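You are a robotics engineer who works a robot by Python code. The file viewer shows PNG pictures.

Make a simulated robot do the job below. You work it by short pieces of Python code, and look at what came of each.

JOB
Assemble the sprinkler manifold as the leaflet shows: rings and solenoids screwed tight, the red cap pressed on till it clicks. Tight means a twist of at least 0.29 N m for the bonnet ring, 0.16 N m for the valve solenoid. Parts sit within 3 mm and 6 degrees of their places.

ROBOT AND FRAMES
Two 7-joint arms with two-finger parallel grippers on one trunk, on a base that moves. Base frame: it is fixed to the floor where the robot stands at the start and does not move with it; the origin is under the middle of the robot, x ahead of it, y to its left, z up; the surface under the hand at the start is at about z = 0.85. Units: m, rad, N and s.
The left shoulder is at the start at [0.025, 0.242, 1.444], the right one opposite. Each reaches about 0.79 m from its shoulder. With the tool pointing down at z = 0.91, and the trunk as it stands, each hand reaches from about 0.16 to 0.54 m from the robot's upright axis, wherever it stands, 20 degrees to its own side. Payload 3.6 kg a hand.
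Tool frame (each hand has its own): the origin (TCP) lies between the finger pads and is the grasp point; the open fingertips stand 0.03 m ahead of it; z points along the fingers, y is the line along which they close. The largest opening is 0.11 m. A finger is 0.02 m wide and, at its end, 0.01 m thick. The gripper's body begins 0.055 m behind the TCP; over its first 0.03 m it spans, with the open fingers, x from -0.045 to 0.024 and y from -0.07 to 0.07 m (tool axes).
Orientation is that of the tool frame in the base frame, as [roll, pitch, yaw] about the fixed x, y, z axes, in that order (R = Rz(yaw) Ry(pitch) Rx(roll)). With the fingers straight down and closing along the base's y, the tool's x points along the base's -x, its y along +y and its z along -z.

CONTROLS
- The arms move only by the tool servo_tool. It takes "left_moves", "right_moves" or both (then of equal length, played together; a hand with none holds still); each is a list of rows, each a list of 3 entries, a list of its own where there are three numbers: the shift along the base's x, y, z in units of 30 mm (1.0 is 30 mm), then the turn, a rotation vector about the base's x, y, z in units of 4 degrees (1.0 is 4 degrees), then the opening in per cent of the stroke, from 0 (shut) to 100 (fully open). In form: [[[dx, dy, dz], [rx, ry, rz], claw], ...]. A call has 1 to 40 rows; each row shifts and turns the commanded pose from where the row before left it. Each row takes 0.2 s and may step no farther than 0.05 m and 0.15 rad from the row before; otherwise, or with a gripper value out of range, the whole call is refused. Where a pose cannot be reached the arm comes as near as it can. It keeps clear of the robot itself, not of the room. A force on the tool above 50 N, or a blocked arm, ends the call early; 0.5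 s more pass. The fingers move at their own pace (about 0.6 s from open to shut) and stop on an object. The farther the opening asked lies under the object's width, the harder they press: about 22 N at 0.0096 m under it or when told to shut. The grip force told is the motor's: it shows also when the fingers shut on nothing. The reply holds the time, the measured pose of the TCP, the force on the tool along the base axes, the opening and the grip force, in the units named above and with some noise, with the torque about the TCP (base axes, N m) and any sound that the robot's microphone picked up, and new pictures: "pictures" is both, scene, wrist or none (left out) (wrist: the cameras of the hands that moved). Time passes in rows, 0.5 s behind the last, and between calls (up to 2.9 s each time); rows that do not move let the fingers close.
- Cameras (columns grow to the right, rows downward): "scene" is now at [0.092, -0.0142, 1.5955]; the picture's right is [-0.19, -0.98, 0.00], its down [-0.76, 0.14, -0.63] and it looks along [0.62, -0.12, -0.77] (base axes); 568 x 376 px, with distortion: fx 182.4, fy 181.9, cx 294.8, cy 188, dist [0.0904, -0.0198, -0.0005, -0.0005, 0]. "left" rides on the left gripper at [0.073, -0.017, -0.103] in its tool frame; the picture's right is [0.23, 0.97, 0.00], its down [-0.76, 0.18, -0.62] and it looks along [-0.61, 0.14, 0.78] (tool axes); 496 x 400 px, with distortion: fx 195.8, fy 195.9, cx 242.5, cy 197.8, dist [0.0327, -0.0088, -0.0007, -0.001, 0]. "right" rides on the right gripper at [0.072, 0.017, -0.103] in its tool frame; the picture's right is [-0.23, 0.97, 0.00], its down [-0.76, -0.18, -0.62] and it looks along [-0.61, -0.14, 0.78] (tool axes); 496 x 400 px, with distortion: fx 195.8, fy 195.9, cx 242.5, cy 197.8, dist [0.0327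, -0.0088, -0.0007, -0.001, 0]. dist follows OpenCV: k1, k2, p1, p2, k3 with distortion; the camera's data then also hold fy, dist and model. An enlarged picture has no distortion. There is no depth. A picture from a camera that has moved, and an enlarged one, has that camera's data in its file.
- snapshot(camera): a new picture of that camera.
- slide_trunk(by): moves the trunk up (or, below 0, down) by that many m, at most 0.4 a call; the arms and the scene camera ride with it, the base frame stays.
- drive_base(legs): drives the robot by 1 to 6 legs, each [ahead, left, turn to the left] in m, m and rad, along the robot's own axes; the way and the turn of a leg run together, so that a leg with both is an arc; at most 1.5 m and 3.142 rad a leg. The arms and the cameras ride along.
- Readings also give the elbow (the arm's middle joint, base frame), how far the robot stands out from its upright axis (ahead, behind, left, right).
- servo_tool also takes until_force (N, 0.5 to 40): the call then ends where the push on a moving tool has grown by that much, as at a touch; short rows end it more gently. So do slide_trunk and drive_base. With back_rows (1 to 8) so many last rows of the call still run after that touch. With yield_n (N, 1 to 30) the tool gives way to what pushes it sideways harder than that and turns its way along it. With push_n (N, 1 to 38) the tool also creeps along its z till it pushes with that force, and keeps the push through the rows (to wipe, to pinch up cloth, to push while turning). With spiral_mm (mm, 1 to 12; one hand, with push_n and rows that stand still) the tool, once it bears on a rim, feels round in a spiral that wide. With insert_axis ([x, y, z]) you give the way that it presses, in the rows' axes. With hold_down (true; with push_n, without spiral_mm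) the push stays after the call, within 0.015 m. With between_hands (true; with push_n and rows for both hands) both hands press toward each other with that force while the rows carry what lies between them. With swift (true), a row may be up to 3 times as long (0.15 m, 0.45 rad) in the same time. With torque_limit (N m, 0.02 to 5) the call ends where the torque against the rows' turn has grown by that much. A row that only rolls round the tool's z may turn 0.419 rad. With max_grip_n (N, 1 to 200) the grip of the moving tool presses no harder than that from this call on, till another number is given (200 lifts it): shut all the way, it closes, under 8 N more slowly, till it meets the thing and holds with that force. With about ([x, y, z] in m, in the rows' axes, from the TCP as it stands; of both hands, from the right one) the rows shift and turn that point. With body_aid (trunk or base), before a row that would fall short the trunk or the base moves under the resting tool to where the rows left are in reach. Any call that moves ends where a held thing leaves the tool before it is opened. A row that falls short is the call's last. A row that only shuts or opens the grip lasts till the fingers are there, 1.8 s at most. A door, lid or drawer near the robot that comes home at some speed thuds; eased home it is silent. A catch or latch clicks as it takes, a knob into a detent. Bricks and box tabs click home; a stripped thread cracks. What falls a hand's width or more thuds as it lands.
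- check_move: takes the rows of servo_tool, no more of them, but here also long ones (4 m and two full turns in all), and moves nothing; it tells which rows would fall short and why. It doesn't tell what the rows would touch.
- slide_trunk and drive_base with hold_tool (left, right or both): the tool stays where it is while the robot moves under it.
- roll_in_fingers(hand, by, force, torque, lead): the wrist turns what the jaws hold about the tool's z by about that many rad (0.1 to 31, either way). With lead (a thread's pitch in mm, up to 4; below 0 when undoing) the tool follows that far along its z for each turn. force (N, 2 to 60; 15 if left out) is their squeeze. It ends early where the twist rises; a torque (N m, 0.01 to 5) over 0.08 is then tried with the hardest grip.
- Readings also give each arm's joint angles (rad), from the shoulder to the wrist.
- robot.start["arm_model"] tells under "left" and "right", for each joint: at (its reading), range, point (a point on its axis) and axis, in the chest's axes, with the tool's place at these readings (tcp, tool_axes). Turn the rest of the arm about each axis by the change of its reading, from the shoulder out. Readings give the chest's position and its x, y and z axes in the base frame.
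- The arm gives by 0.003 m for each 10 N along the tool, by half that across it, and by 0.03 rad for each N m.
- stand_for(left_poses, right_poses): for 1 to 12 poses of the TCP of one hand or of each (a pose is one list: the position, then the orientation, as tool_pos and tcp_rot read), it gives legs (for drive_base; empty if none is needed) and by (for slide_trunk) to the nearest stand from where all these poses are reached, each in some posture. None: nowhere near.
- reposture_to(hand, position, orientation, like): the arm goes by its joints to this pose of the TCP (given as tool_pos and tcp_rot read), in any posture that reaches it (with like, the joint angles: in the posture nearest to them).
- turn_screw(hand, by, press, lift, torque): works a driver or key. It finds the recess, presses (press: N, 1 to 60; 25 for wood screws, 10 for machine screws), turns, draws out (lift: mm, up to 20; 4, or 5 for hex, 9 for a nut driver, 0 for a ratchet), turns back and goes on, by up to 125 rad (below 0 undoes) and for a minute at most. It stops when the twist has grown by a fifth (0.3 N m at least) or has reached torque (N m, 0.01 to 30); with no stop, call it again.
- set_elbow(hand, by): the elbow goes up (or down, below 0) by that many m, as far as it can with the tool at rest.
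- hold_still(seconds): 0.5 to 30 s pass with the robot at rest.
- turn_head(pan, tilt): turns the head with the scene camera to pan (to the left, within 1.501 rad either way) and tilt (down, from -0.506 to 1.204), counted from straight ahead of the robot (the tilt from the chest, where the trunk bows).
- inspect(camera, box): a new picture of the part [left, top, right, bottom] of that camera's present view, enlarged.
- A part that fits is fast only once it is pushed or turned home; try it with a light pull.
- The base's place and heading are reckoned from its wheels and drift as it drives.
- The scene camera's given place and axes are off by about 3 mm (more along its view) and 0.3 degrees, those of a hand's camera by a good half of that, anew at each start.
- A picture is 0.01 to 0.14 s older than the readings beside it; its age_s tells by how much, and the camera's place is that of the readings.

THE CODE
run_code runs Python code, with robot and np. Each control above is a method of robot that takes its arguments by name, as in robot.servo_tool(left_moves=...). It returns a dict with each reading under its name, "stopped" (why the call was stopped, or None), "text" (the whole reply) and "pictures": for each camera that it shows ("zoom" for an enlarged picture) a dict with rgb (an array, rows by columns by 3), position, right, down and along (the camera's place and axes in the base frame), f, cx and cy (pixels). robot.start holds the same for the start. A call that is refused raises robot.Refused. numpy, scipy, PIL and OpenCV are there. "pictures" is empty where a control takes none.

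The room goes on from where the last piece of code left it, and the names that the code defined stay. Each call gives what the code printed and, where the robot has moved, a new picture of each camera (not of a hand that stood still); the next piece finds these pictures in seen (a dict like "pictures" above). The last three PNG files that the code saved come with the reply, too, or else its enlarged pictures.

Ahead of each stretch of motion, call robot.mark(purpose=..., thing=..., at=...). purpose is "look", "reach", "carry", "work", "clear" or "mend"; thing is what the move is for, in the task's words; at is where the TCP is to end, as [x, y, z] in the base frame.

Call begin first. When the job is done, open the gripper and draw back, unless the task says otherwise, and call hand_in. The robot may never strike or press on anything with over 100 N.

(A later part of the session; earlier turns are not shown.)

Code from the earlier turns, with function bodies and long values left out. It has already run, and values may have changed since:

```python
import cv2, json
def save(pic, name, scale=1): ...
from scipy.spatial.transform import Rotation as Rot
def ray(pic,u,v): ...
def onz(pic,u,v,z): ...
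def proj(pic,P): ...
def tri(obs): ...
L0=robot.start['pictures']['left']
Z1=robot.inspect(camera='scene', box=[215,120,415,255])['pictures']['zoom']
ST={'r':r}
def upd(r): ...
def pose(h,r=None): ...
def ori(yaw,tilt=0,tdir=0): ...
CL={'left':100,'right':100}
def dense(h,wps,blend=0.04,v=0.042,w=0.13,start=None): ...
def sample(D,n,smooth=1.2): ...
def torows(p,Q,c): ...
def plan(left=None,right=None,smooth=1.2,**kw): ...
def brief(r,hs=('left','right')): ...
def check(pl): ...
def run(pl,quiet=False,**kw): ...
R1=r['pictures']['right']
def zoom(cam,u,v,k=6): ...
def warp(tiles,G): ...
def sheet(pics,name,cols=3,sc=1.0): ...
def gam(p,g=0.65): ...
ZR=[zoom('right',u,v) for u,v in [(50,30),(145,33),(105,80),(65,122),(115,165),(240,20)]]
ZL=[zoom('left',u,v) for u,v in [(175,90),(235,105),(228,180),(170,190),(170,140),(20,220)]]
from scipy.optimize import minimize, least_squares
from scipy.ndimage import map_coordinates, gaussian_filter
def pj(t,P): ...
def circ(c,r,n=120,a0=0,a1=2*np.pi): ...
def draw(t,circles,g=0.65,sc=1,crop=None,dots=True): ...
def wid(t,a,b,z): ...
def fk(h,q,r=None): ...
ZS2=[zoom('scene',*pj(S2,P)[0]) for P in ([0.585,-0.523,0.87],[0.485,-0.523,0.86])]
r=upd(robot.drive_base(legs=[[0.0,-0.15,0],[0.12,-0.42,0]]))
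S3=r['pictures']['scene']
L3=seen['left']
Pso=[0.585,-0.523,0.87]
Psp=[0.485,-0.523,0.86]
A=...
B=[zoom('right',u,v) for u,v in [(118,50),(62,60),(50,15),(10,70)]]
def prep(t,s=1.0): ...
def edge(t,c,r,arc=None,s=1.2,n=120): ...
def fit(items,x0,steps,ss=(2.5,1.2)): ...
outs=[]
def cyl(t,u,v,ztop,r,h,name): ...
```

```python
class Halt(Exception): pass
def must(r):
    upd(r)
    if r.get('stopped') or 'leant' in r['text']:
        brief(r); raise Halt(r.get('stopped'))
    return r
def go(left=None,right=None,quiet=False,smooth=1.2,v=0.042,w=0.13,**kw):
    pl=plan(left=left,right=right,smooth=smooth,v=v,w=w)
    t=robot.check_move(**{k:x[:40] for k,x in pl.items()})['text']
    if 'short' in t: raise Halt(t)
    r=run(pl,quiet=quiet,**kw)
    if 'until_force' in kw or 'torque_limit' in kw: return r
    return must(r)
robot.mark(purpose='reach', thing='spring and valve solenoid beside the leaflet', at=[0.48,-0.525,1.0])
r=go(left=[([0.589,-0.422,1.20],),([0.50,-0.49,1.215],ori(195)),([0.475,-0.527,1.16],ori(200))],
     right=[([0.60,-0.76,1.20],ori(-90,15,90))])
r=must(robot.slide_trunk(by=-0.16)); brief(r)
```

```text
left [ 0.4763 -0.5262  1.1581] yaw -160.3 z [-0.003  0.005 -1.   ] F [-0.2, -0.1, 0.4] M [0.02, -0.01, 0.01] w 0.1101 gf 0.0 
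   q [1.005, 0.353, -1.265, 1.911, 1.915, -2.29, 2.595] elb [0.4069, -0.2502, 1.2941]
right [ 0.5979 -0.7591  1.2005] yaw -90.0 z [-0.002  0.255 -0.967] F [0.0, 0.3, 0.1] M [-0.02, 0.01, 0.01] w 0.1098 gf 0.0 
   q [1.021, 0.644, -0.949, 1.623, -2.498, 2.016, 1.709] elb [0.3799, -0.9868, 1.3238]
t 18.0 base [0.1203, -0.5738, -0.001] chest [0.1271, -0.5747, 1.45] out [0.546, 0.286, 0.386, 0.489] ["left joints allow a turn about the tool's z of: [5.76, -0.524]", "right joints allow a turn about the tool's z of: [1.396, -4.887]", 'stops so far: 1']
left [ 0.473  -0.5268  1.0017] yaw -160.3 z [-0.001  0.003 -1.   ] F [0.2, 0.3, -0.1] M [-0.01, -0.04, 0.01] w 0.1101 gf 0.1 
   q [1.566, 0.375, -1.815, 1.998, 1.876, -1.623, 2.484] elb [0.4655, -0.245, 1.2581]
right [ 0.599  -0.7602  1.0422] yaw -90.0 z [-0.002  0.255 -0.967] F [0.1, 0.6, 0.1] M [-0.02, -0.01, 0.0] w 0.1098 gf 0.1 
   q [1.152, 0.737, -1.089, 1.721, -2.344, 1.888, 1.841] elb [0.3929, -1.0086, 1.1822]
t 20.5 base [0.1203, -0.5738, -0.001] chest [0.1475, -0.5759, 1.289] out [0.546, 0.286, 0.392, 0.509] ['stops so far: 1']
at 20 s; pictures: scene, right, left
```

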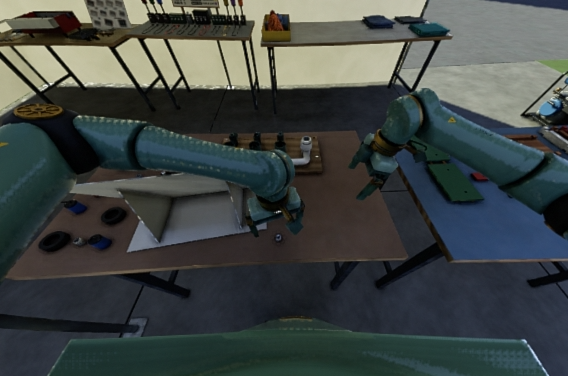

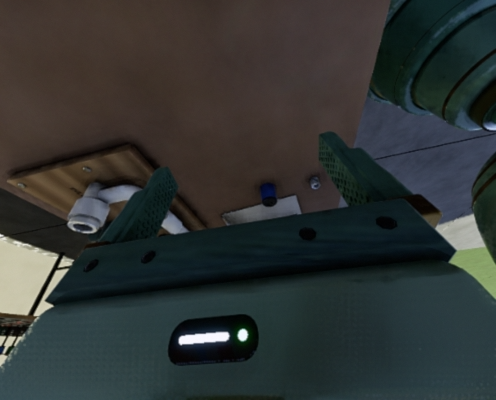

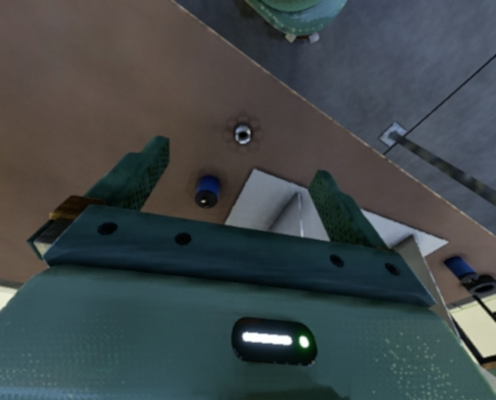

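```python
def look(cam,P,k=6):
    t=robot.snapshot(camera=cam)['pictures'][cam]
    return zoom(cam,*pj(t,P)[0],k)
Psp=[0.49,-0.517,0.858];Pso=[0.587,-0.516,0.868]
C=[look('left',Psp),look('right',Psp),look('scene',Psp),look('left',Pso),look('right',Pso)]
x,s=fit(lambda x:[(t,[x[0],x[1],x[2]],x[3],None) for t in (C[3],C[4],A[2])]+[(t,[x[0],x[1],x[2]-x[4]],x[3],'near') for t in (C[3],C[4])],[0.5865,-0.5159,0.887,0.0162,0.038],[.001,.001,.001,.0005,.002]); print(x,s)
o=[draw(t,[([0.49,-0.517,0.866],0.009),([0.49,-0.517,0.846],0.009)]) for t in C[:3]]+[draw(t,[(x[:3],x[3]),(x[:3]-[0,0,x[4]],x[3])]) for t in C[3:]]
sheet(o,'a.png')
```

```text
[ 0.5852 -0.5155  0.8864  0.0159  0.0412] 1.0886657004995557
at 20 s; pictures: a.png
```

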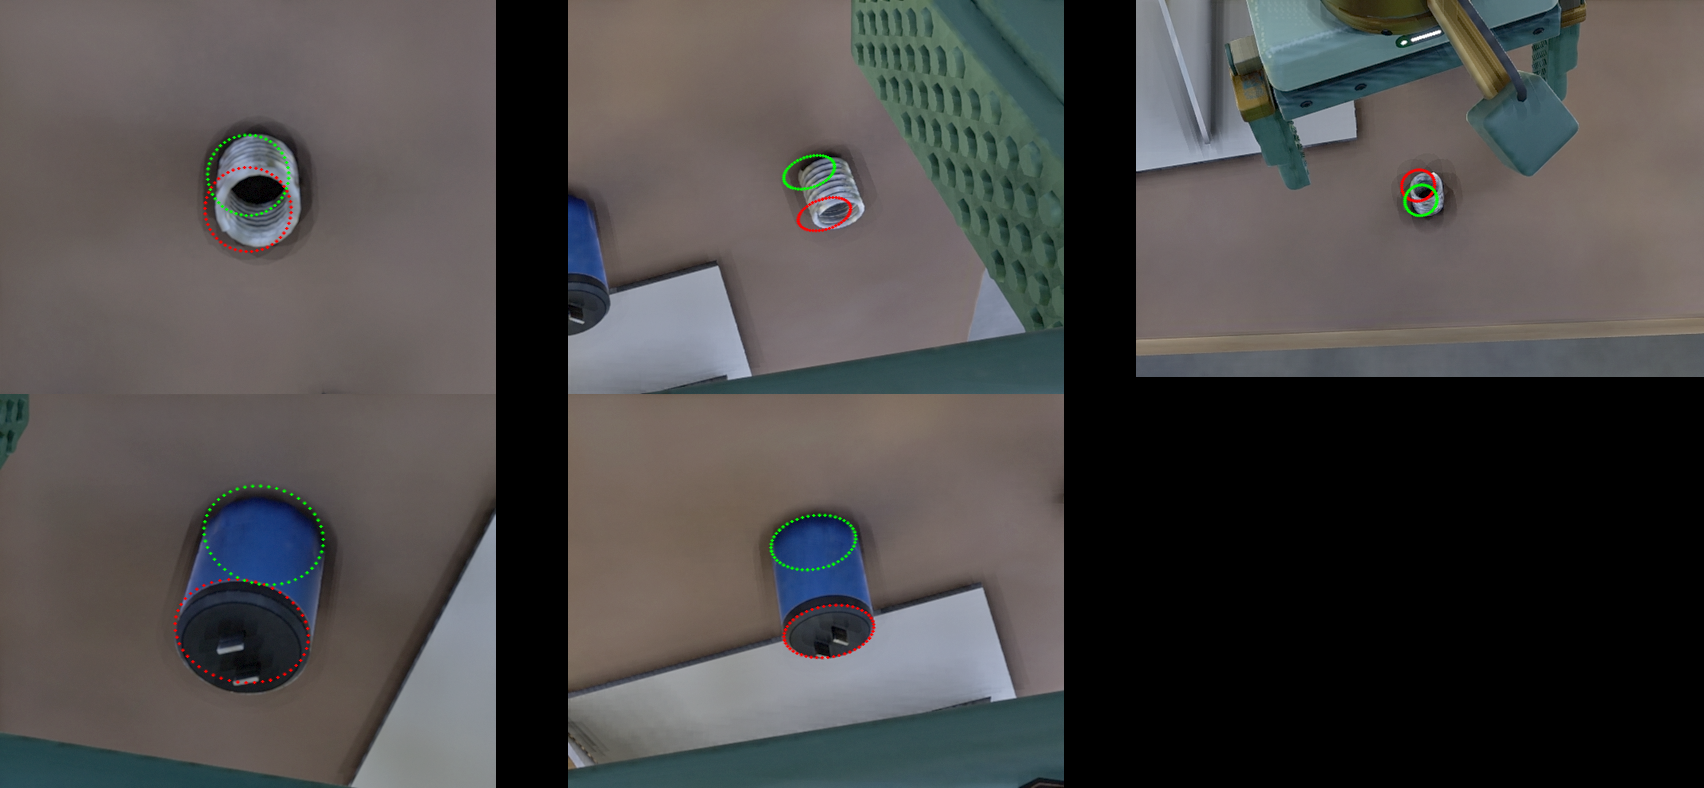

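```python
print(tri([(C[0],258,207),(C[1],269,211)]), onz(C[0],258,207,.8655), onz(C[1],269,211,.8655))
print(tri([(C[3],244,242),(C[4],261,238)]))
def tool2w(h,P,r=None):
    p,R=pose(h,r); return p+R.apply(P)
outs=[]
for h in ('left','right'):
    for sy in (-1,1):
        w=ST['r'][h+'_grip_width']/2
        t=look(h,tool2w(h,[0,sy*w,0.018]))
        im=np.ascontiguousarray(gam(t))
        for P in ([0.01,sy*w,0.03],[-0.01,sy*w,0.03],[0.01,sy*(w+0.01),0.03],[0.01,sy*w,0.0],[-0.01,sy*w,0],[0,sy*w,0]):
            u,v=pj(t,tool2w(h,P))[0]; cv2.circle(im,(int(u),int(v)),3,(255,0,0),-1)
        outs.append(im); ST[h,sy]=(t,ST['r'])
sheet(outs,'a.png',cols=2,sc=1.6)
```

```text
(array([ 0.4867, -0.5165,  0.8665]), [0.0015605161154554428, 0.0015605161154555545]) [ 0.4885 -0.5154  0.8655] [ 0.4853 -0.5167  0.8655]
(array([ 0.5853, -0.5148,  0.8865]), [0.00047231822422975537, 0.00047231822422977673])
at 20 s; pictures: a.png
```

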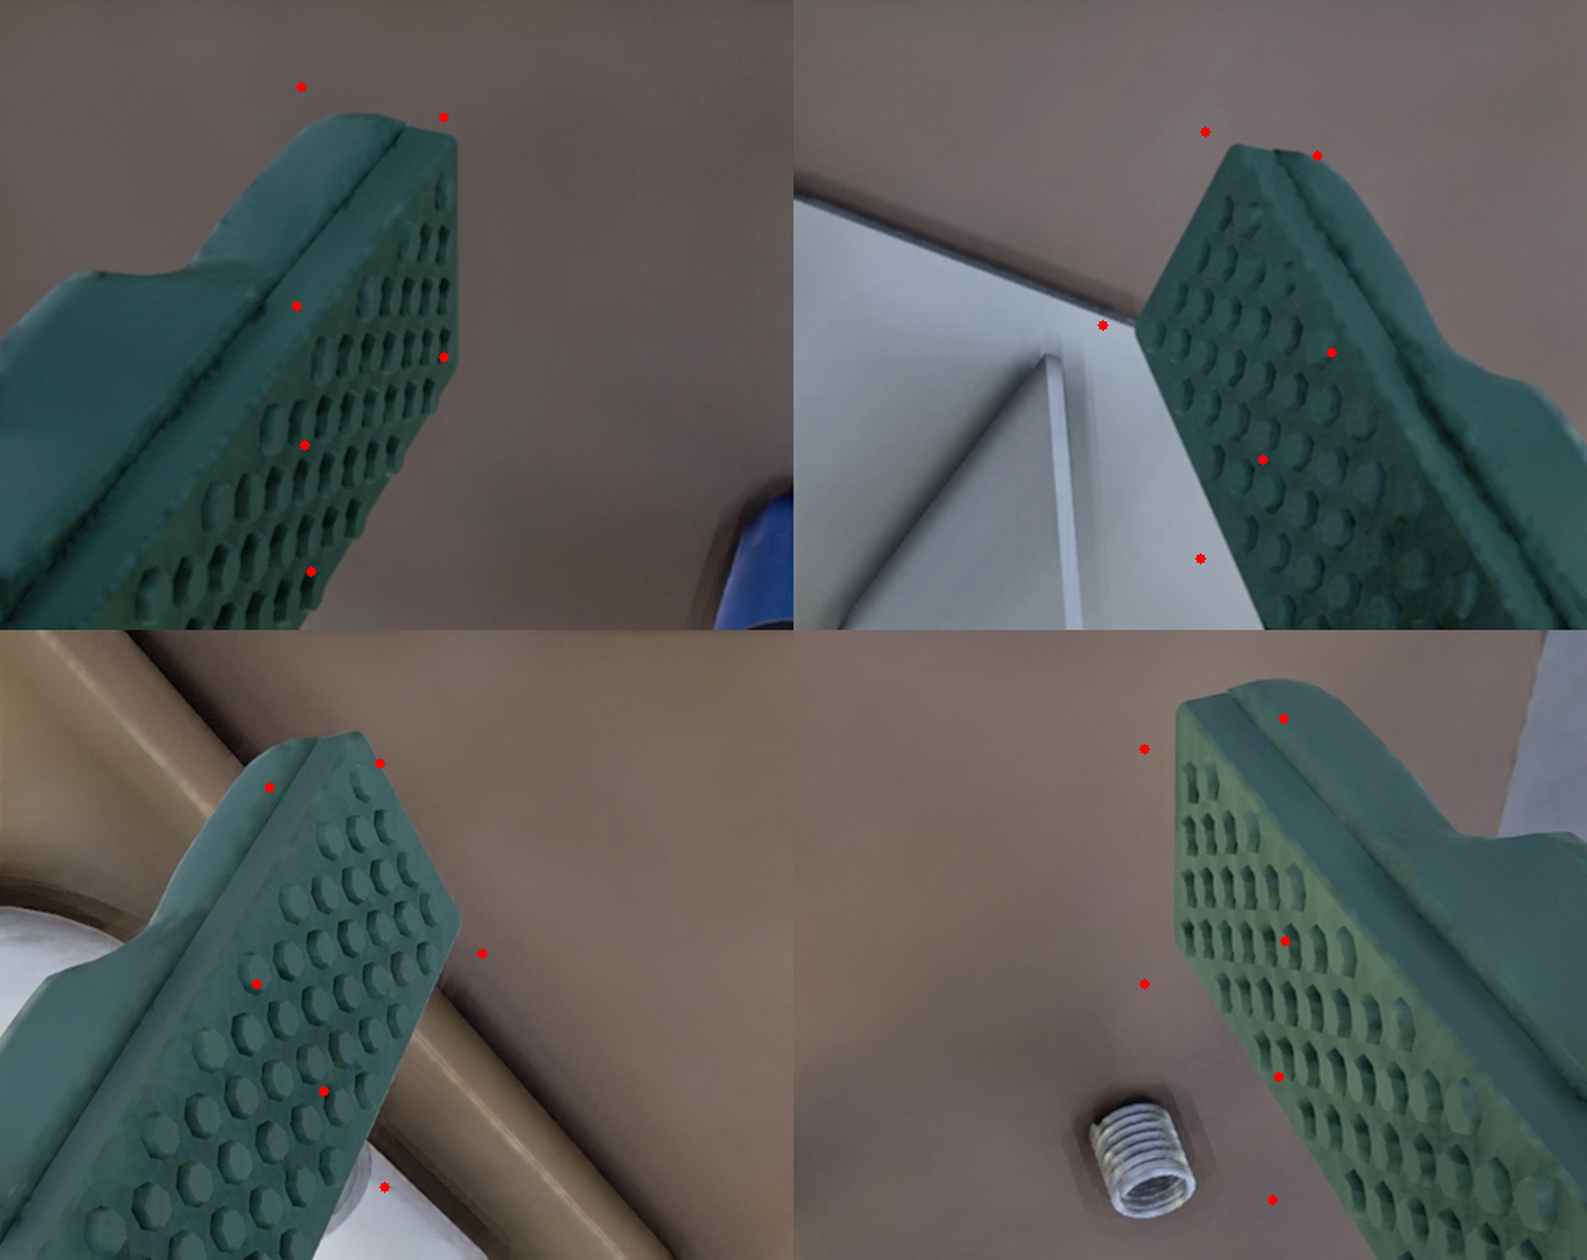

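```python
obs={('left',-1):[(456,136),(458,371)],('left',1):[(1235-793.6,143),(1135-793.6,327)],('right',-1):[(359,730-630.4),(461,918-630.4)],('right',1):[(1178-793.6,703-630.4),(1176-793.6,948-630.4)]}
def res(x,h):
    o=[]
    for sy in (-1,1):
        t,rr=ST[h,sy]; w=rr[h+'_grip_width']/2
        for sx,uv in zip((1,-1),obs[h,sy]):
            o+=list(pj(t,tool2w(h,np.array([sx*0.01,sy*w,0.03])-x[:3],rr))[0]-((np.array(uv)+0.5)/1.6-0.5))
    return o
OFF={}
for h in ('left','right'):
    s=least_squares(res,np.zeros(3),args=(h,),x_scale=1e-3); OFF[h]=s.x; print(h,s.x*1000,np.round(s.fun,1))
CAMT={'left':(np.array([0.23,0.97,0]),np.array([-0.76,0.18,-0.62]),np.array([-0.61,0.14,0.78])),'right':(np.array([-0.23,0.97,0]),np.array([-0.76,-0.18,-0.62]),np.array([-0.61,-0.14,0.78]))}
def cor(t,h):
    if 'pos0' not in t: t['pos0']=np.array(t['position'])
    if h in CAMT:
        o=OFF[h]; t['position']=t['pos0']+sum((o@a)*t[k] for a,k in zip(CAMT[h],('right','down','along')))
    t['cam']=h
    return t
for t,h in zip(C,('left','right','scene','left','right')): cor(t,h)
print(tri([(C[0],258,207),(C[1],269,211)]), onz(C[0],258,207,.8655), onz(C[1],269,211,.8655))
print(tri([(C[3],244,242),(C[4],261,238)]))
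for t in ZL: cor(t,'left')
for t in ZR: cor(t,'right')
print(tri([(ZR[4],158,285),(ZL[1],279,232)]),tri([(ZR[3],200,106),(ZL[2],208,299)]),tri([(ZR[2],165,122),(ZL[3],270,293)]),tri([(ZR[2],290,301),(ZL[3],204,174)]),sep='\n')
```

```text
left [-0.5634 -1.6904  2.1084] [ 2.2 -5.6  0.1 -1.3  0.5  0.7 -3.4  7.6]
right [-4.8737 -1.3797  3.0365] [-0.4 -1.   2.5  6.6 -0.8 -3.3 -1.  -1.3]
(array([ 0.4882, -0.5177,  0.8685]), [0.0003257439471600552, 0.00032574394715995244]) [ 0.4889 -0.5173  0.8655] [ 0.4873 -0.5134  0.8655]
(array([ 0.5855, -0.516 ,  0.8879]), [0.0012102298645452342, 0.0012102298645451338])
(array([0.498 , 0.1616, 0.8621]), [0.0010444020997071811, 0.0010444020997071347])
(array([0.6917, 0.1589, 0.8771]), [0.0025878924452402132, 0.0025878924452402393])
(array([0.7554, 0.0475, 0.8671]), [0.003023664462044127, 0.003023664462044019])
(array([0.6924, 0.0231, 0.8738]), [0.0029539373787042366, 0.002953937378704211])
at 20 s; pictures: none, as the robot has not moved
```

```python
robot.mark(purpose='reach', thing='spring', at=[0.488,-0.517,0.886])
r=go(left=[([0.487,-0.518,0.94],ori(200),36),([0.488,-0.517,0.886],ori(200),32,0.025)])
def look(cam,P,k=6):
    t=robot.snapshot(camera=cam)['pictures'][cam]
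    z=zoom(cam,*pj(t,P)[0],k); z['r']=ST['r']; return cor(z,cam)
D=[look('left',[0.488,-0.517,0.858],4),look('right',[0.488,-0.517,0.858])]
sheet([draw(t,[([0.488,-0.517,0.866],0.009),([0.488,-0.517,0.846],0.009)]) for t in D],'a.png',cols=2,sc=1.5)
```

```text
left [ 0.4916 -0.5146  0.8823] yaw -160.0 z [-0.002 -0.001 -1.   ] F [0.6, 1.2, 0.0] M [-0.01, -0.03, -0.03] w 0.0346 gf 0.0 
   q [1.302, 0.365, -1.873, 1.758, 1.58, -1.464, 2.288] elb [0.4506, -0.2496, 1.1793]
t 22.2 base [0.1203, -0.5738, -0.001] chest [0.1493, -0.5746, 1.2893] out [0.547, 0.286, 0.392, 0.509] ["left joints allow a turn about the tool's z of: [5.236, -0.698]", 'stops so far: 1']
at 22 s; pictures: scene, left, a.png
```

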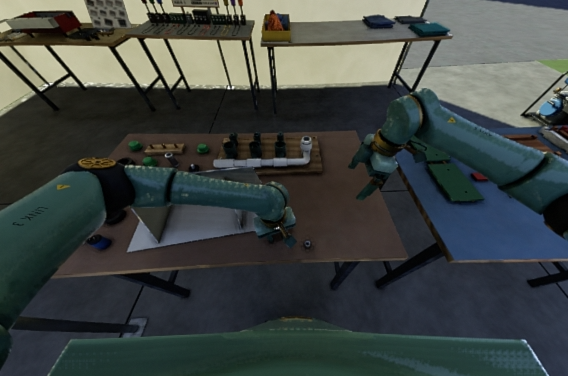

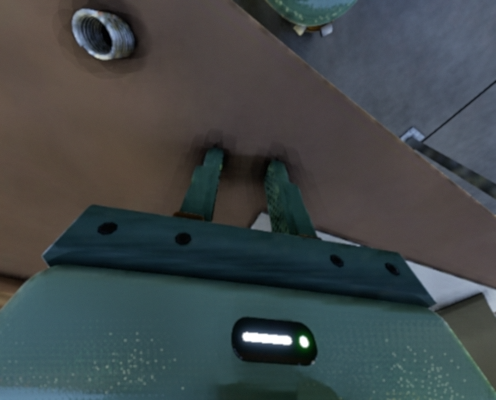

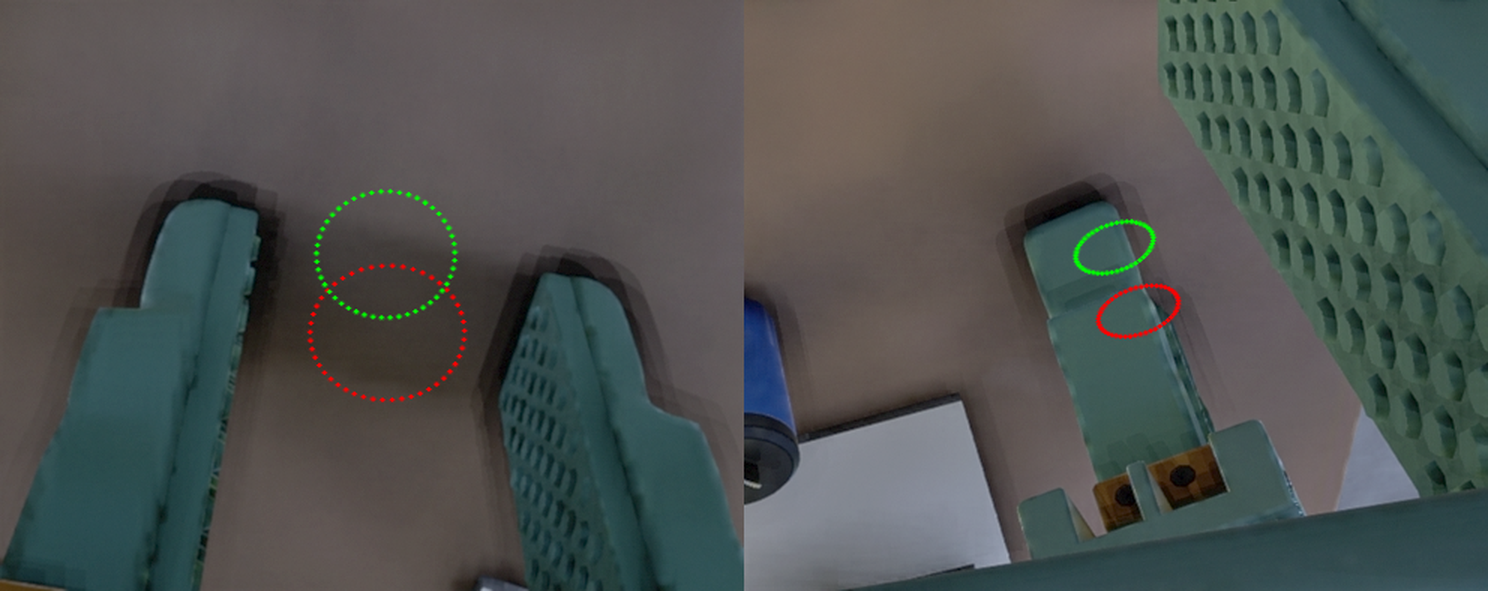

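```python
t=robot.snapshot(camera='left')['pictures']['left']; P=onz(t,100,35,0.858); print(P)
D=[look('left',P,4),look('right',P),look('scene',P),look('scene',[0.55,-0.42,1.0],3)]
sheet([gam(t) for t in D],'a.png',cols=2,sc=1.5)
print(ST['r']['text'])
print(fk('left',ST['r']['left_joint angles'])[2])
```

```text
[ 0.4674 -0.6148  0.858 ]
clock: 22.2
left_tool_pos: [0.4916, -0.5146, 0.8823]
left_tcp_rot: [-3.141, -0.002, -2.792]
left_force: [0.6, 1.2, 0.0]
left_moment: [-0.01, -0.03, -0.03]
left_grip_width: 0.0346
left_gripper_force: 0.0
left_joint angles: [1.302, 0.365, -1.873, 1.758, 1.58, -1.464, 2.288]
left_elbow: [0.4506, -0.2496, 1.1793]
right_tool_pos: [0.5987, -0.7607, 1.0403]
right_tcp_rot: [3.14, 0.258, -1.57]
right_force: [0.8, 0.2, 0.0]
right_moment: [0.02, -0.02, 0.02]
right_grip_width: 0.1098
right_gripper_force: 0.1
right_joint angles: [1.152, 0.737, -1.089, 1.721, -2.346, 1.888, 1.841]
right_elbow: [0.3913, -1.0051, 1.1828]
left joints allow a turn about the tool's z of: [5.236, -0.698]
trunk travel left (down, up): [-0.402, 0.361]
robot x, y, heading: [0.1203, -0.5738, -0.001]
stands out: [0.547, 0.286, 0.392, 0.509]
chest position: [0.1493, -0.5746, 1.2893]
chest axes: [[0.9974, -0.003, -0.0718], [0.003, 1.0, 0.0001], [0.0718, -0.0003, 0.9974]]
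head pan, tilt: [-0.002, 0.902]
stops so far: 1
[[ 0.1692 -0.4009  1.2881]
 [ 0.1694 -0.3329  1.2881]
 [ 0.2519 -0.2997  1.259 ]
 [ 0.4508 -0.2483  1.1794]
 [ 0.482  -0.3299  1.138 ]
 [ 0.4921 -0.5146  1.0735]
 [ 0.492  -0.5146  1.0185]]
at 22 s; pictures: a.png
```

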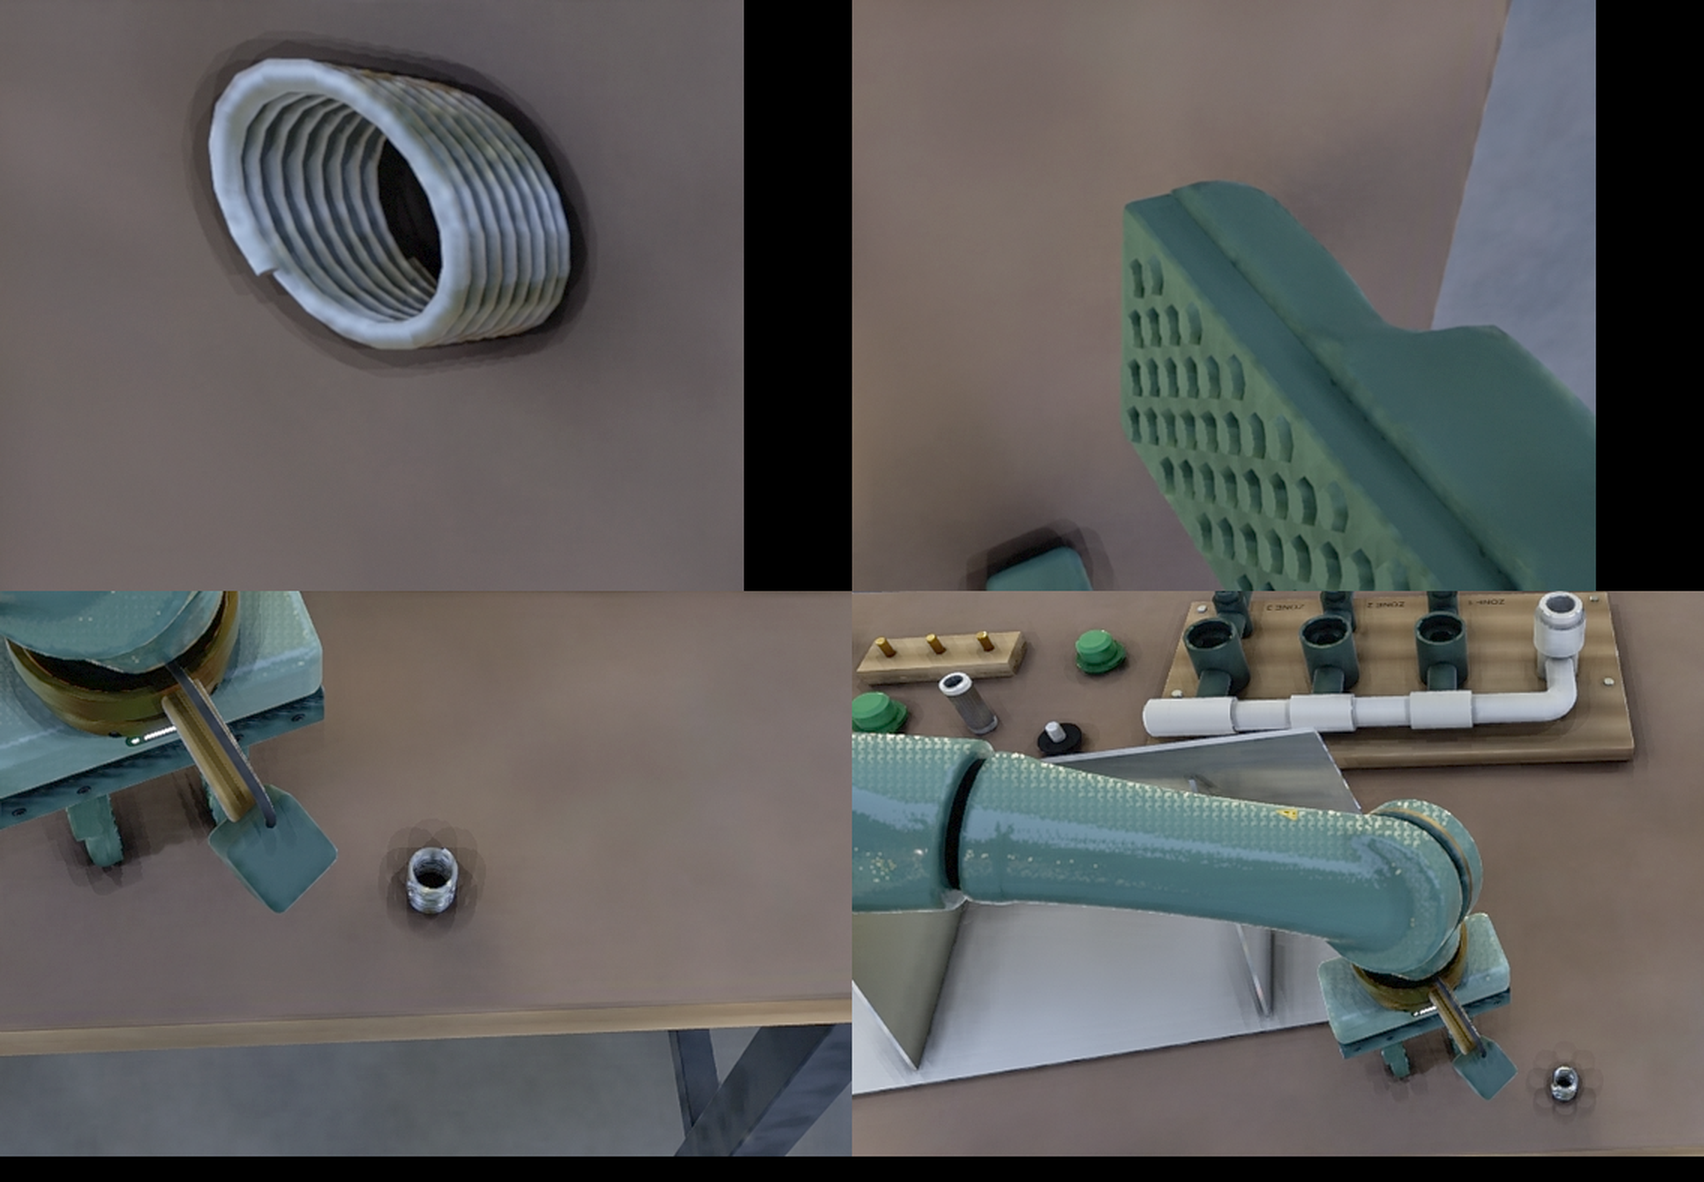

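```python
s=robot.snapshot(camera='left'); print(s.keys(), s['text'])
print(tri([(D[0],340/1.5,200/1.5),(D[2],433/1.5,(871-591)/1.5)]), onz(D[0],340/1.5,200/1.5,0.866))
Psp=onz(D[0],338/1.5,200/1.5,0.866)
robot.mark(purpose='mend', thing='spring', at=[Psp[0],Psp[1],0.886])
CL['left']=50
r=go(left=[([0.4916,-0.517,0.925],None,50,0.02),([Psp[0],Psp[1],0.922],ori(187),50,0.025)])
D=[look('left',Psp-[0,0,0.008],4),look('scene',Psp)]
sheet([draw(t,[(Psp,0.009),(Psp-[0,0,0.02],0.009)]) for t in D],'a.png',cols=2,sc=1.5)
```

```text
dict_keys(['stopped', 'text', 'taken', 'pictures']) taken
(array([ 0.4688, -0.6168,  0.8595]), [0.0004506851963557873, 0.0004506851963556024]) [ 0.4664 -0.6135  0.866 ]
left [ 0.4644 -0.6144  0.9227] yaw -172.9 z [ 0.006 -0.003 -1.   ] F [0.1, -0.3, -0.8] M [-0.02, 0.0, 0.05] w 0.0548 gf 0.2 
   q [1.367, 0.08, -1.848, 1.686, 1.709, -1.566, 2.278] elb [0.4683, -0.3372, 1.1954]
t 24.3 base [0.1203, -0.5738, -0.001] chest [0.1493, -0.5745, 1.2893] out [0.547, 0.286, 0.305, 0.508] ["left joints allow a turn about the tool's z of: [5.236, -0.698]", 'stops so far: 1']
at 24 s; pictures: scene, left, a.png
```

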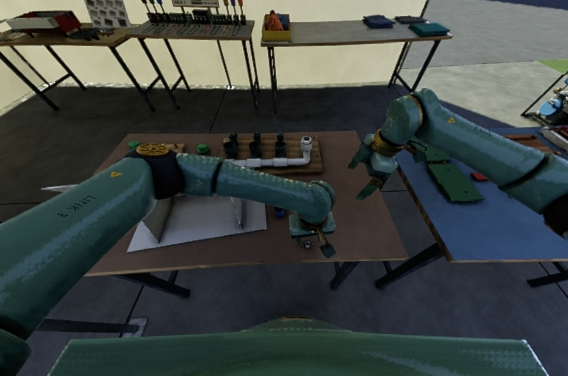

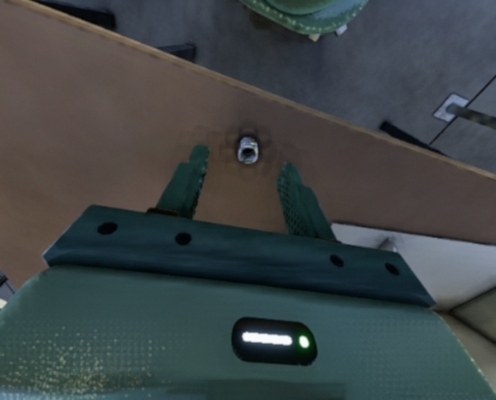

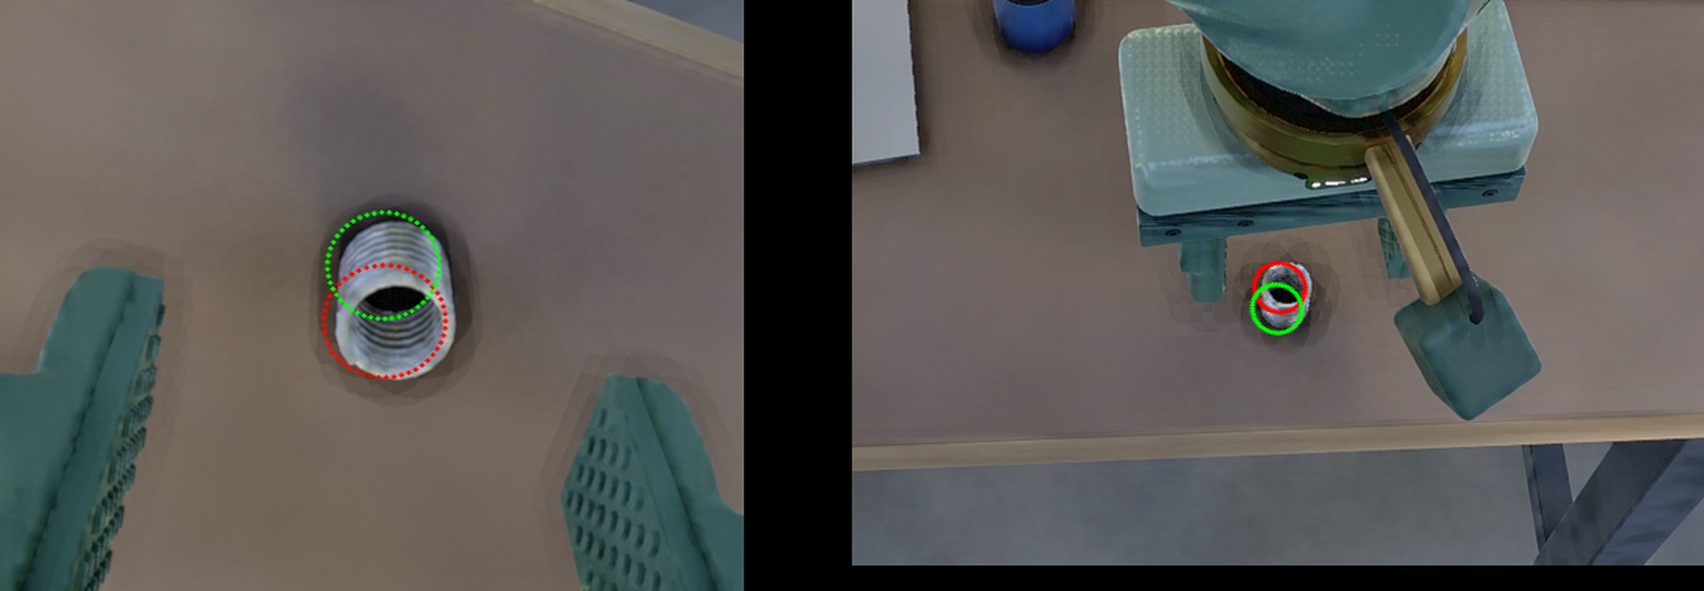

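```python
def camR(t):
    M=np.stack([t['right'],t['down'],t['along']],1); U,_,V=np.linalg.svd(M); return Rot.from_matrix(U@V)
CAM={}
for h in ('left','right'):
    t=robot.start['pictures'][h]; p,R=pose(h,robot.start)
    CAM[h]=(R.inv().apply(t['position']-p),R.inv()*camR(t)); print(h,CAM[h][0],CAM[h][1].as_matrix().T)
def campose(t,h):
    R=camR(t)*CAM[h][1].inv(); return np.array(t.get('pos0',t['position']))-R.apply(CAM[h][0]),R
def now(h):
    return campose(robot.snapshot(camera=h)['pictures'][h],h)
for i in range(3):
    p,R=now('left'); print(p,R.as_euler('xyz'))
print(pose('left')[0],ST['r']['left_tcp_rot'])
print(campose(D[0],'left')[0])
print(onz(D[0],395/1.5,325/1.5,0.866),onz(D[0],395/1.5,325/1.5,0.868))
```

```text
left [ 0.0717 -0.0171 -0.1041] [[ 0.2268  0.9739  0.0013]
 [-0.761   0.1781 -0.6238]
 [-0.6078  0.1405  0.7815]]
right [ 0.0733  0.0168 -0.1033] [[-0.2253  0.9743  0.0006]
 [-0.7634 -0.1762 -0.6214]
 [-0.6054 -0.1404  0.7835]]
[ 0.4629 -0.6157  0.923 ] [-3.1381  0.0027 -3.0174]
[ 0.4629 -0.6157  0.923 ] [-3.1381  0.0027 -3.0174]
[ 0.4629 -0.6157  0.923 ] [-3.1381  0.0027 -3.0174]
[ 0.4644 -0.6144  0.9227] [-3.138, 0.006, -3.017]
[ 0.4629 -0.6157  0.923 ]
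[ 0.4663 -0.612   0.866 ] [ 0.4654 -0.6123  0.868 ]
at 24 s; pictures: none, as the robot has not moved
```

```python
p,R=now('right'); print(p,R.as_euler('xyz'),pose('right')[0],ST['r']['right_tcp_rot'])
print(campose(R1,'right')[0],campose(ZR[0],'right')[0],'reading 0.6196 -0.281 1.2686')
print(campose(ZL[0],'left')[0],'reading 0.47 0.162 1.1425')
print(campose(L3,'left')[0],campose(A[2],'left')[0],'reading 0.5895 -0.4209 1.146')
print(campose(C[0],'left')[0],'reading 0.473 -0.5268 1.0017')
print(campose(C[1],'right')[0],'reading 0.599 -0.7602 1.0422')
print(campose(B[0],'right')[0],'reading 0.743 -0.8559 1.2753')
for h in ('left','right'): print(fk(h,ST['r'][h+'_joint angles'])[0])
```

```text
[ 0.5986 -0.7598  1.041 ] [ 3.1393  0.2592 -1.5717] [ 0.5987 -0.7605  1.0403] [3.14, 0.258, -1.57]
[ 0.6161 -0.2804  1.269 ] [ 0.6161 -0.2804  1.269 ] reading 0.6196 -0.281 1.2686
[0.47   0.162  1.1426] reading 0.47 0.162 1.1425
[ 0.5884 -0.4205  1.1462] [ 0.5884 -0.4205  1.1462] reading 0.5895 -0.4209 1.146
[ 0.4726 -0.5264  1.0002] reading 0.473 -0.5268 1.0017
[ 0.5982 -0.7602  1.0419] reading 0.599 -0.7602 1.0422
[ 0.7405 -0.8571  1.2749] reading 0.743 -0.8559 1.2753
[ 0.4648 -0.6152  0.9242]
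[ 0.599  -0.7603  1.0415]
at 24 s; pictures: none, as the robot has not moved
```

```python
r=must(robot.hold_still(seconds=0.5)); brief(r)
for h in ('left','right'):
    p,R=now(h); print(h,p,R.as_euler('xyz'),r[h+'_tcp_rot'])
```

```text
left [ 0.4646 -0.6147  0.9224] yaw -172.9 z [ 0.005 -0.002 -1.   ] F [-0.4, -0.8, 0.4] M [0.0, 0.0, 0.04] w 0.0548 gf 0.0 
   q [1.367, 0.079, -1.848, 1.682, 1.71, -1.566, 2.276] elb [0.4682, -0.339, 1.1947]
right [ 0.5987 -0.7607  1.0402] yaw -90.0 z [-0.002  0.255 -0.967] F [0.6, -0.3, -0.3] M [-0.02, -0.02, -0.01] w 0.1098 gf 0.0 
   q [1.15, 0.737, -1.089, 1.721, -2.346, 1.888, 1.841] elb [0.3913, -1.0051, 1.1828]
t 24.8 base [0.1203, -0.5738, -0.001] chest [0.1493, -0.5746, 1.2893] out [0.547, 0.286, 0.305, 0.508] ['stops so far: 1']
left [ 0.4631 -0.6159  0.9227] [-3.1396  0.002  -3.0175] [-3.139, 0.005, -3.017]
right [ 0.5985 -0.7599  1.0409] [ 3.1391  0.2593 -1.5719] [3.14, 0.258, -1.57]
at 25 s; pictures: scene
```

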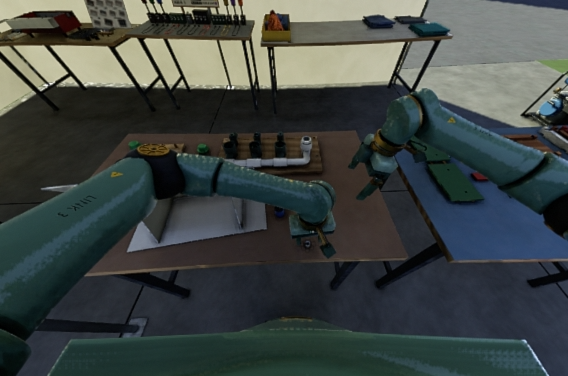

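```python
def res(x):
    o=[]
    for k,h in enumerate(('left','right')):
        for sy in (-1,1):
            t,rr=ST[h,sy]; w=rr[h+'_grip_width']/2; p,R=campose(t,h)
            for sx,uv in zip((1,-1),obs[h,sy]):
                o+=list((pj(t,p+R.apply(np.array([sx*(0.01+x[6]),sy*(w+x[7]),0.03+x[8]])-x[3*k:3*k+3]))[0]-((np.array(uv)+0.5)/1.6-0.5))/2)
    return np.r_[o,x[:6]/0.002,x[6:]/0.001]
s=least_squares(res,np.zeros(9),x_scale=1e-3); print(s.x*1000,np.round(s.fun,1))
OFF={'left':s.x[:3],'right':s.x[3:6]}
for t,h in zip(C,('left','right','scene','left','right')): cor(t,h)
print(tri([(C[0],258,207),(C[1],269,211)]))
print(tri([(C[3],244,242),(C[4],261,238)]))
for t in ZL: cor(t,'left')
for t in ZR: cor(t,'right')
print(tri([(ZR[4],158,285),(ZL[1],279,232)]),tri([(ZR[3],200,106),(ZL[2],208,299)]),tri([(ZR[2],165,122),(ZL[3],270,293)]),tri([(ZR[2],290,301),(ZL[3],204,174)]),sep='\n')
cor(D[0],'left'); print(onz(D[0],395/1.5,325/1.5,0.866), now('left')[0])
```

```text
[ 1.2021 -1.5276  0.6664 -3.4757 -0.3049  0.313  -0.1698  1.1965 -0.2449] [ 0.7 -1.2 -0.1 -2.  -0.1  1.1 -0.7  2.3  0.3  0.5  0.4  2.1 -0.2 -0.2 -0.3 -2.   0.6 -0.8  0.3 -1.7 -0.2  0.2 -0.2  1.2 -0.2]
(array([ 0.4866, -0.5181,  0.8695]), [0.0003341574664811077, 0.0003341574664811268])
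(array([ 0.5844, -0.5163,  0.8888]), [0.0013389518137373263, 0.0013389518137371928])
(array([0.4974, 0.1624, 0.8622]), [8.767805676107468e-05, 8.767805676106264e-05])
(array([0.6922, 0.1597, 0.877 ]), [0.0016327401598526781, 0.0016327401598523197])
(array([0.7562, 0.0477, 0.8669]), [0.0020639951078086673, 0.0020639951078086577])
(array([0.6928, 0.0232, 0.8738]), [0.0019897744739663164, 0.00198977447396639])
[ 0.4652 -0.6117  0.866 ] [ 0.4631 -0.6159  0.9227]
at 25 s; pictures: none, as the robot has not moved
```

```python
def dense(h,wps,v=0.042,w=0.13,start=None):
    p,R=start or now(h); c=CL[h]
    P=[p];Q=[R];C=[c];T=[0]
    for wp in wps:
        p2=np.array(wp[0],float) if wp[0] is not None else P[-1]
        R2=wp[1] if len(wp)>1 and wp[1] is not None else Q[-1]
        c2=wp[2] if len(wp)>2 and wp[2] is not None else C[-1]
        v2=wp[3] if len(wp)>3 else v
        t=max(np.linalg.norm(p2-P[-1])/v2,(R2*Q[-1].inv()).magnitude()/w,0.3)
        P.append(p2);Q.append(R2);C.append(c2);T.append(T[-1]+t)
    return np.array(P),Rot.concatenate(Q),np.array(C,float),np.array(T)
_torows=torows
def torows(p,Q,c):
    c=np.array(c,float)
    # no change of the opening under 3.5 %: the last value is taken early instead
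    for i in range(len(c)-2,0,-1):
        if 0<abs(c[i]-c[i+1])<3.5: c[i]=c[i+1]
    if 0<abs(c[1]-c[0])<3.5 and c[1]!=c[-1]: c[1]=c[0]
    return _torows(p,Q,c)
def grip(h,claw,n=1,quiet=False,**kw):
    r=must(robot.servo_tool(**{h+'_moves':[[[0,0,0],[0,0,0],claw]]*n},**kw)); CL[h]=claw
    if not quiet: brief(r,[h])
    return r
Psp=np.array([0.4648,-0.6118,0.867])
robot.mark(purpose='reach', thing='spring', at=[Psp[0],Psp[1],0.887])
r=go(left=[([Psp[0],Psp[1],0.910],ori(187),50,0.01),([Psp[0],Psp[1],0.887],None,50,0.01)])
D=[look('left',Psp-[0,0,0.008],4)]
print(now('left')[0])
sheet([draw(t,[(Psp,0.009),(Psp-[0,0,0.02],0.009)]) for t in D],'a.png',cols=1,sc=1.5)
```

```text
left [ 0.4651 -0.612   0.8865] yaw -172.9 z [ 0.005 -0.002 -1.   ] F [-1.0, 0.6, 0.3] M [-0.01, 0.0, -0.03] w 0.0548 gf 0.1 
   q [1.286, 0.079, -1.874, 1.613, 1.621, -1.511, 2.218] elb [0.4566, -0.3362, 1.1684]
t 26.3 base [0.1203, -0.5738, -0.001] chest [0.1493, -0.5747, 1.2893] out [0.547, 0.286, 0.306, 0.509] ["left joints allow a turn about the tool's z of: [5.236, -0.698]", 'stops so far: 1']
[ 0.464  -0.6118  0.8837]
at 26 s; pictures: scene, left, a.png
```

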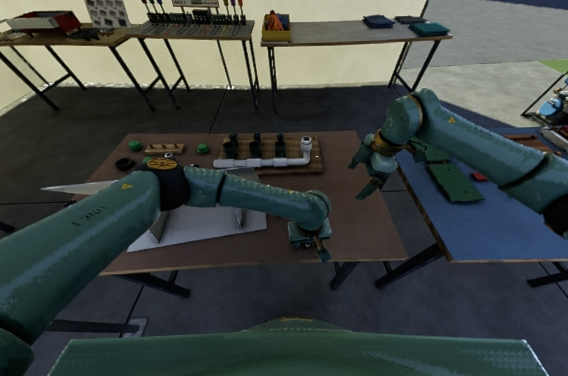

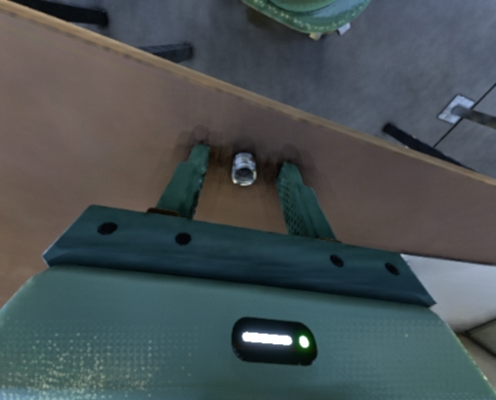

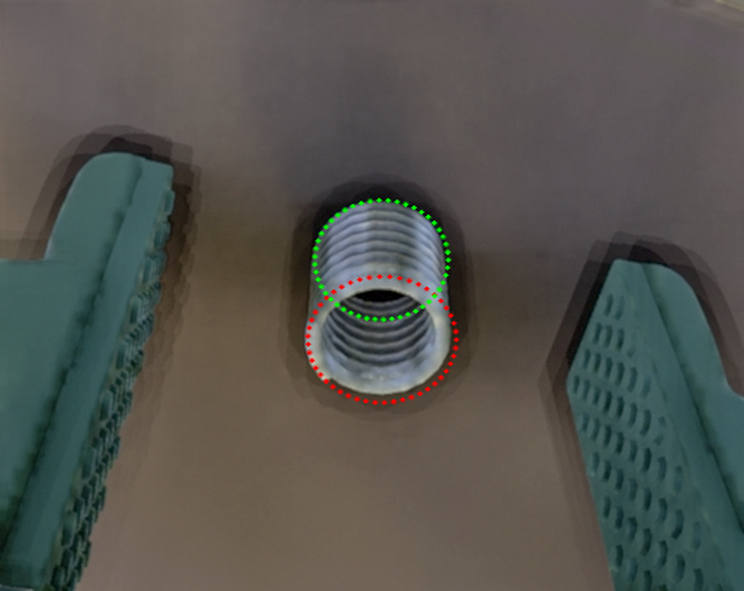

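```python
r=grip('left',0,max_grip_n=15)
print(now('left')[0])
D=[look('left',Psp-[0,0,0.008],6),look('scene',Psp)]
sheet([draw(t,[(Psp,0.009),(Psp-[0,0,0.02],0.009)]) for t in D],'a.png',cols=2,sc=1.5)
```

```text
left [ 0.4664 -0.6112  0.8869] yaw -172.9 z [ 0.    -0.003 -1.   ] F [-0.7, 1.1, 1.3] M [0.03, 0.0, 0.01] w 0.0164 gf 12.9 
   q [1.288, 0.079, -1.874, 1.613, 1.627, -1.513, 2.217] elb [0.4586, -0.3389, 1.1729]
t 27.9 base [0.1203, -0.5738, -0.001] chest [0.1492, -0.5746, 1.2893] out [0.547, 0.286, 0.306, 0.509] ["left joints allow a turn about the tool's z of: [5.236, -0.698]", 'stops so far: 1']
[ 0.4662 -0.6098  0.8858]
at 28 s; pictures: scene, left, a.png
```

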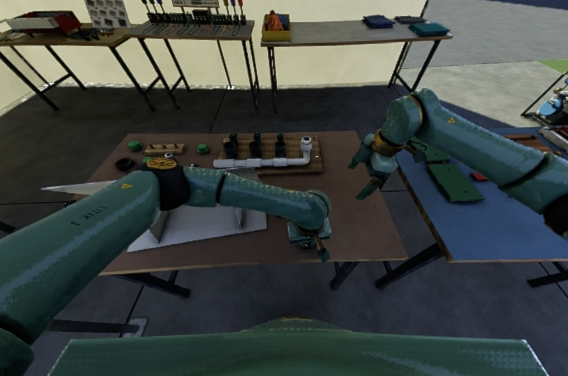

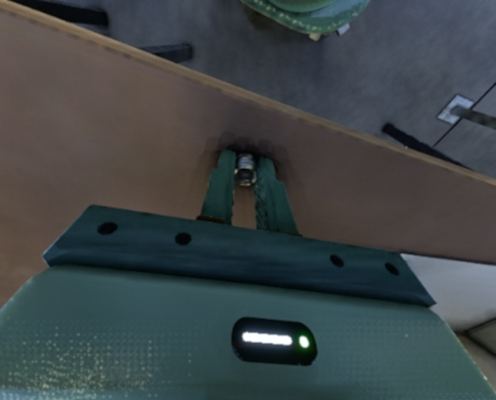

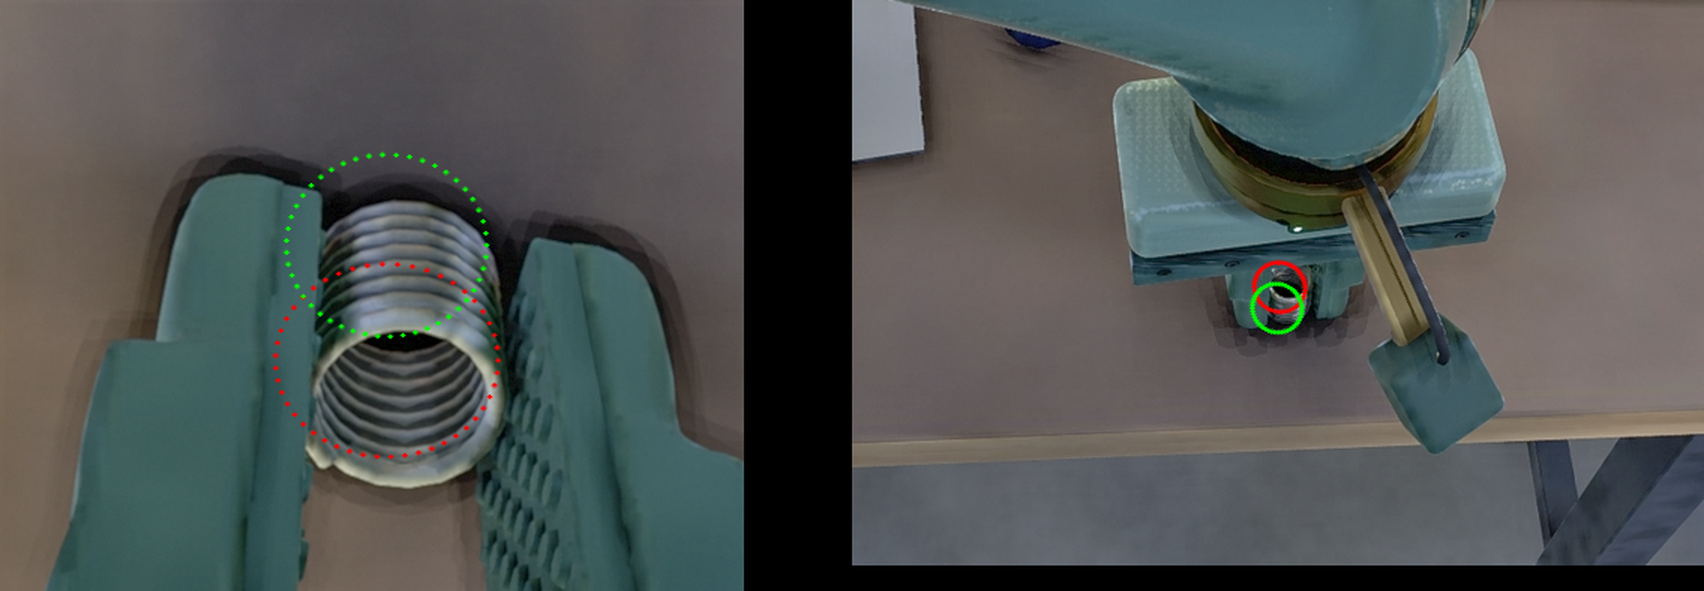

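```python
robot.mark(purpose='reach', thing='valve solenoid', at=[0.585,-0.516,0.886])
Pso=np.array([0.585,-0.516,0.887]); Rs=ori(-90,15,90); zt=Rs.apply([0,0,1])
r=go(left=[([0.464,-0.61,0.94],None,0,0.02),([0.41,-0.50,1.04],ori(182)),([0.39,-0.36,1.08],ori(180))],
     right=[([0.598,-0.72,1.03],None,70,0.012),(Pso-zt*0.075-[0,0.02,0],Rs,70),(Pso-zt*0.052,Rs,70,0.015)])
D=[look('right',Pso-[0,0,0.02],4),look('scene',Pso)]
print(now('right')[0])
sheet([draw(t,[(Pso,0.016),(Pso-[0,0,0.04],0.016)]) for t in D],'a.png',cols=2,sc=1.5)
```

```text
Traceback (most recent call last):
  File "code31", line 4, in <module>
    r=go(left=[([0.464,-0.61,0.94],None,0,0.02),([0.41,-0.50,1.04],ori(182)),([0.39,-0.36,1.08],ori(180))],
  File "code18", line 11, in go
    if 'short' in t: raise Halt(t)
                     ^^^^^^^^^^^^^
Halt: left hand would fall short: row 11, 12 (row 11: joint 4 at its end (1 is at the shoulder); short by 0.037 m and 0.0 rad; the last pose is in reach with the trunk moved by 0.1 m; with body_aid the robot looks for a place from which the rows are in reach)
at 28 s; pictures: scene
```

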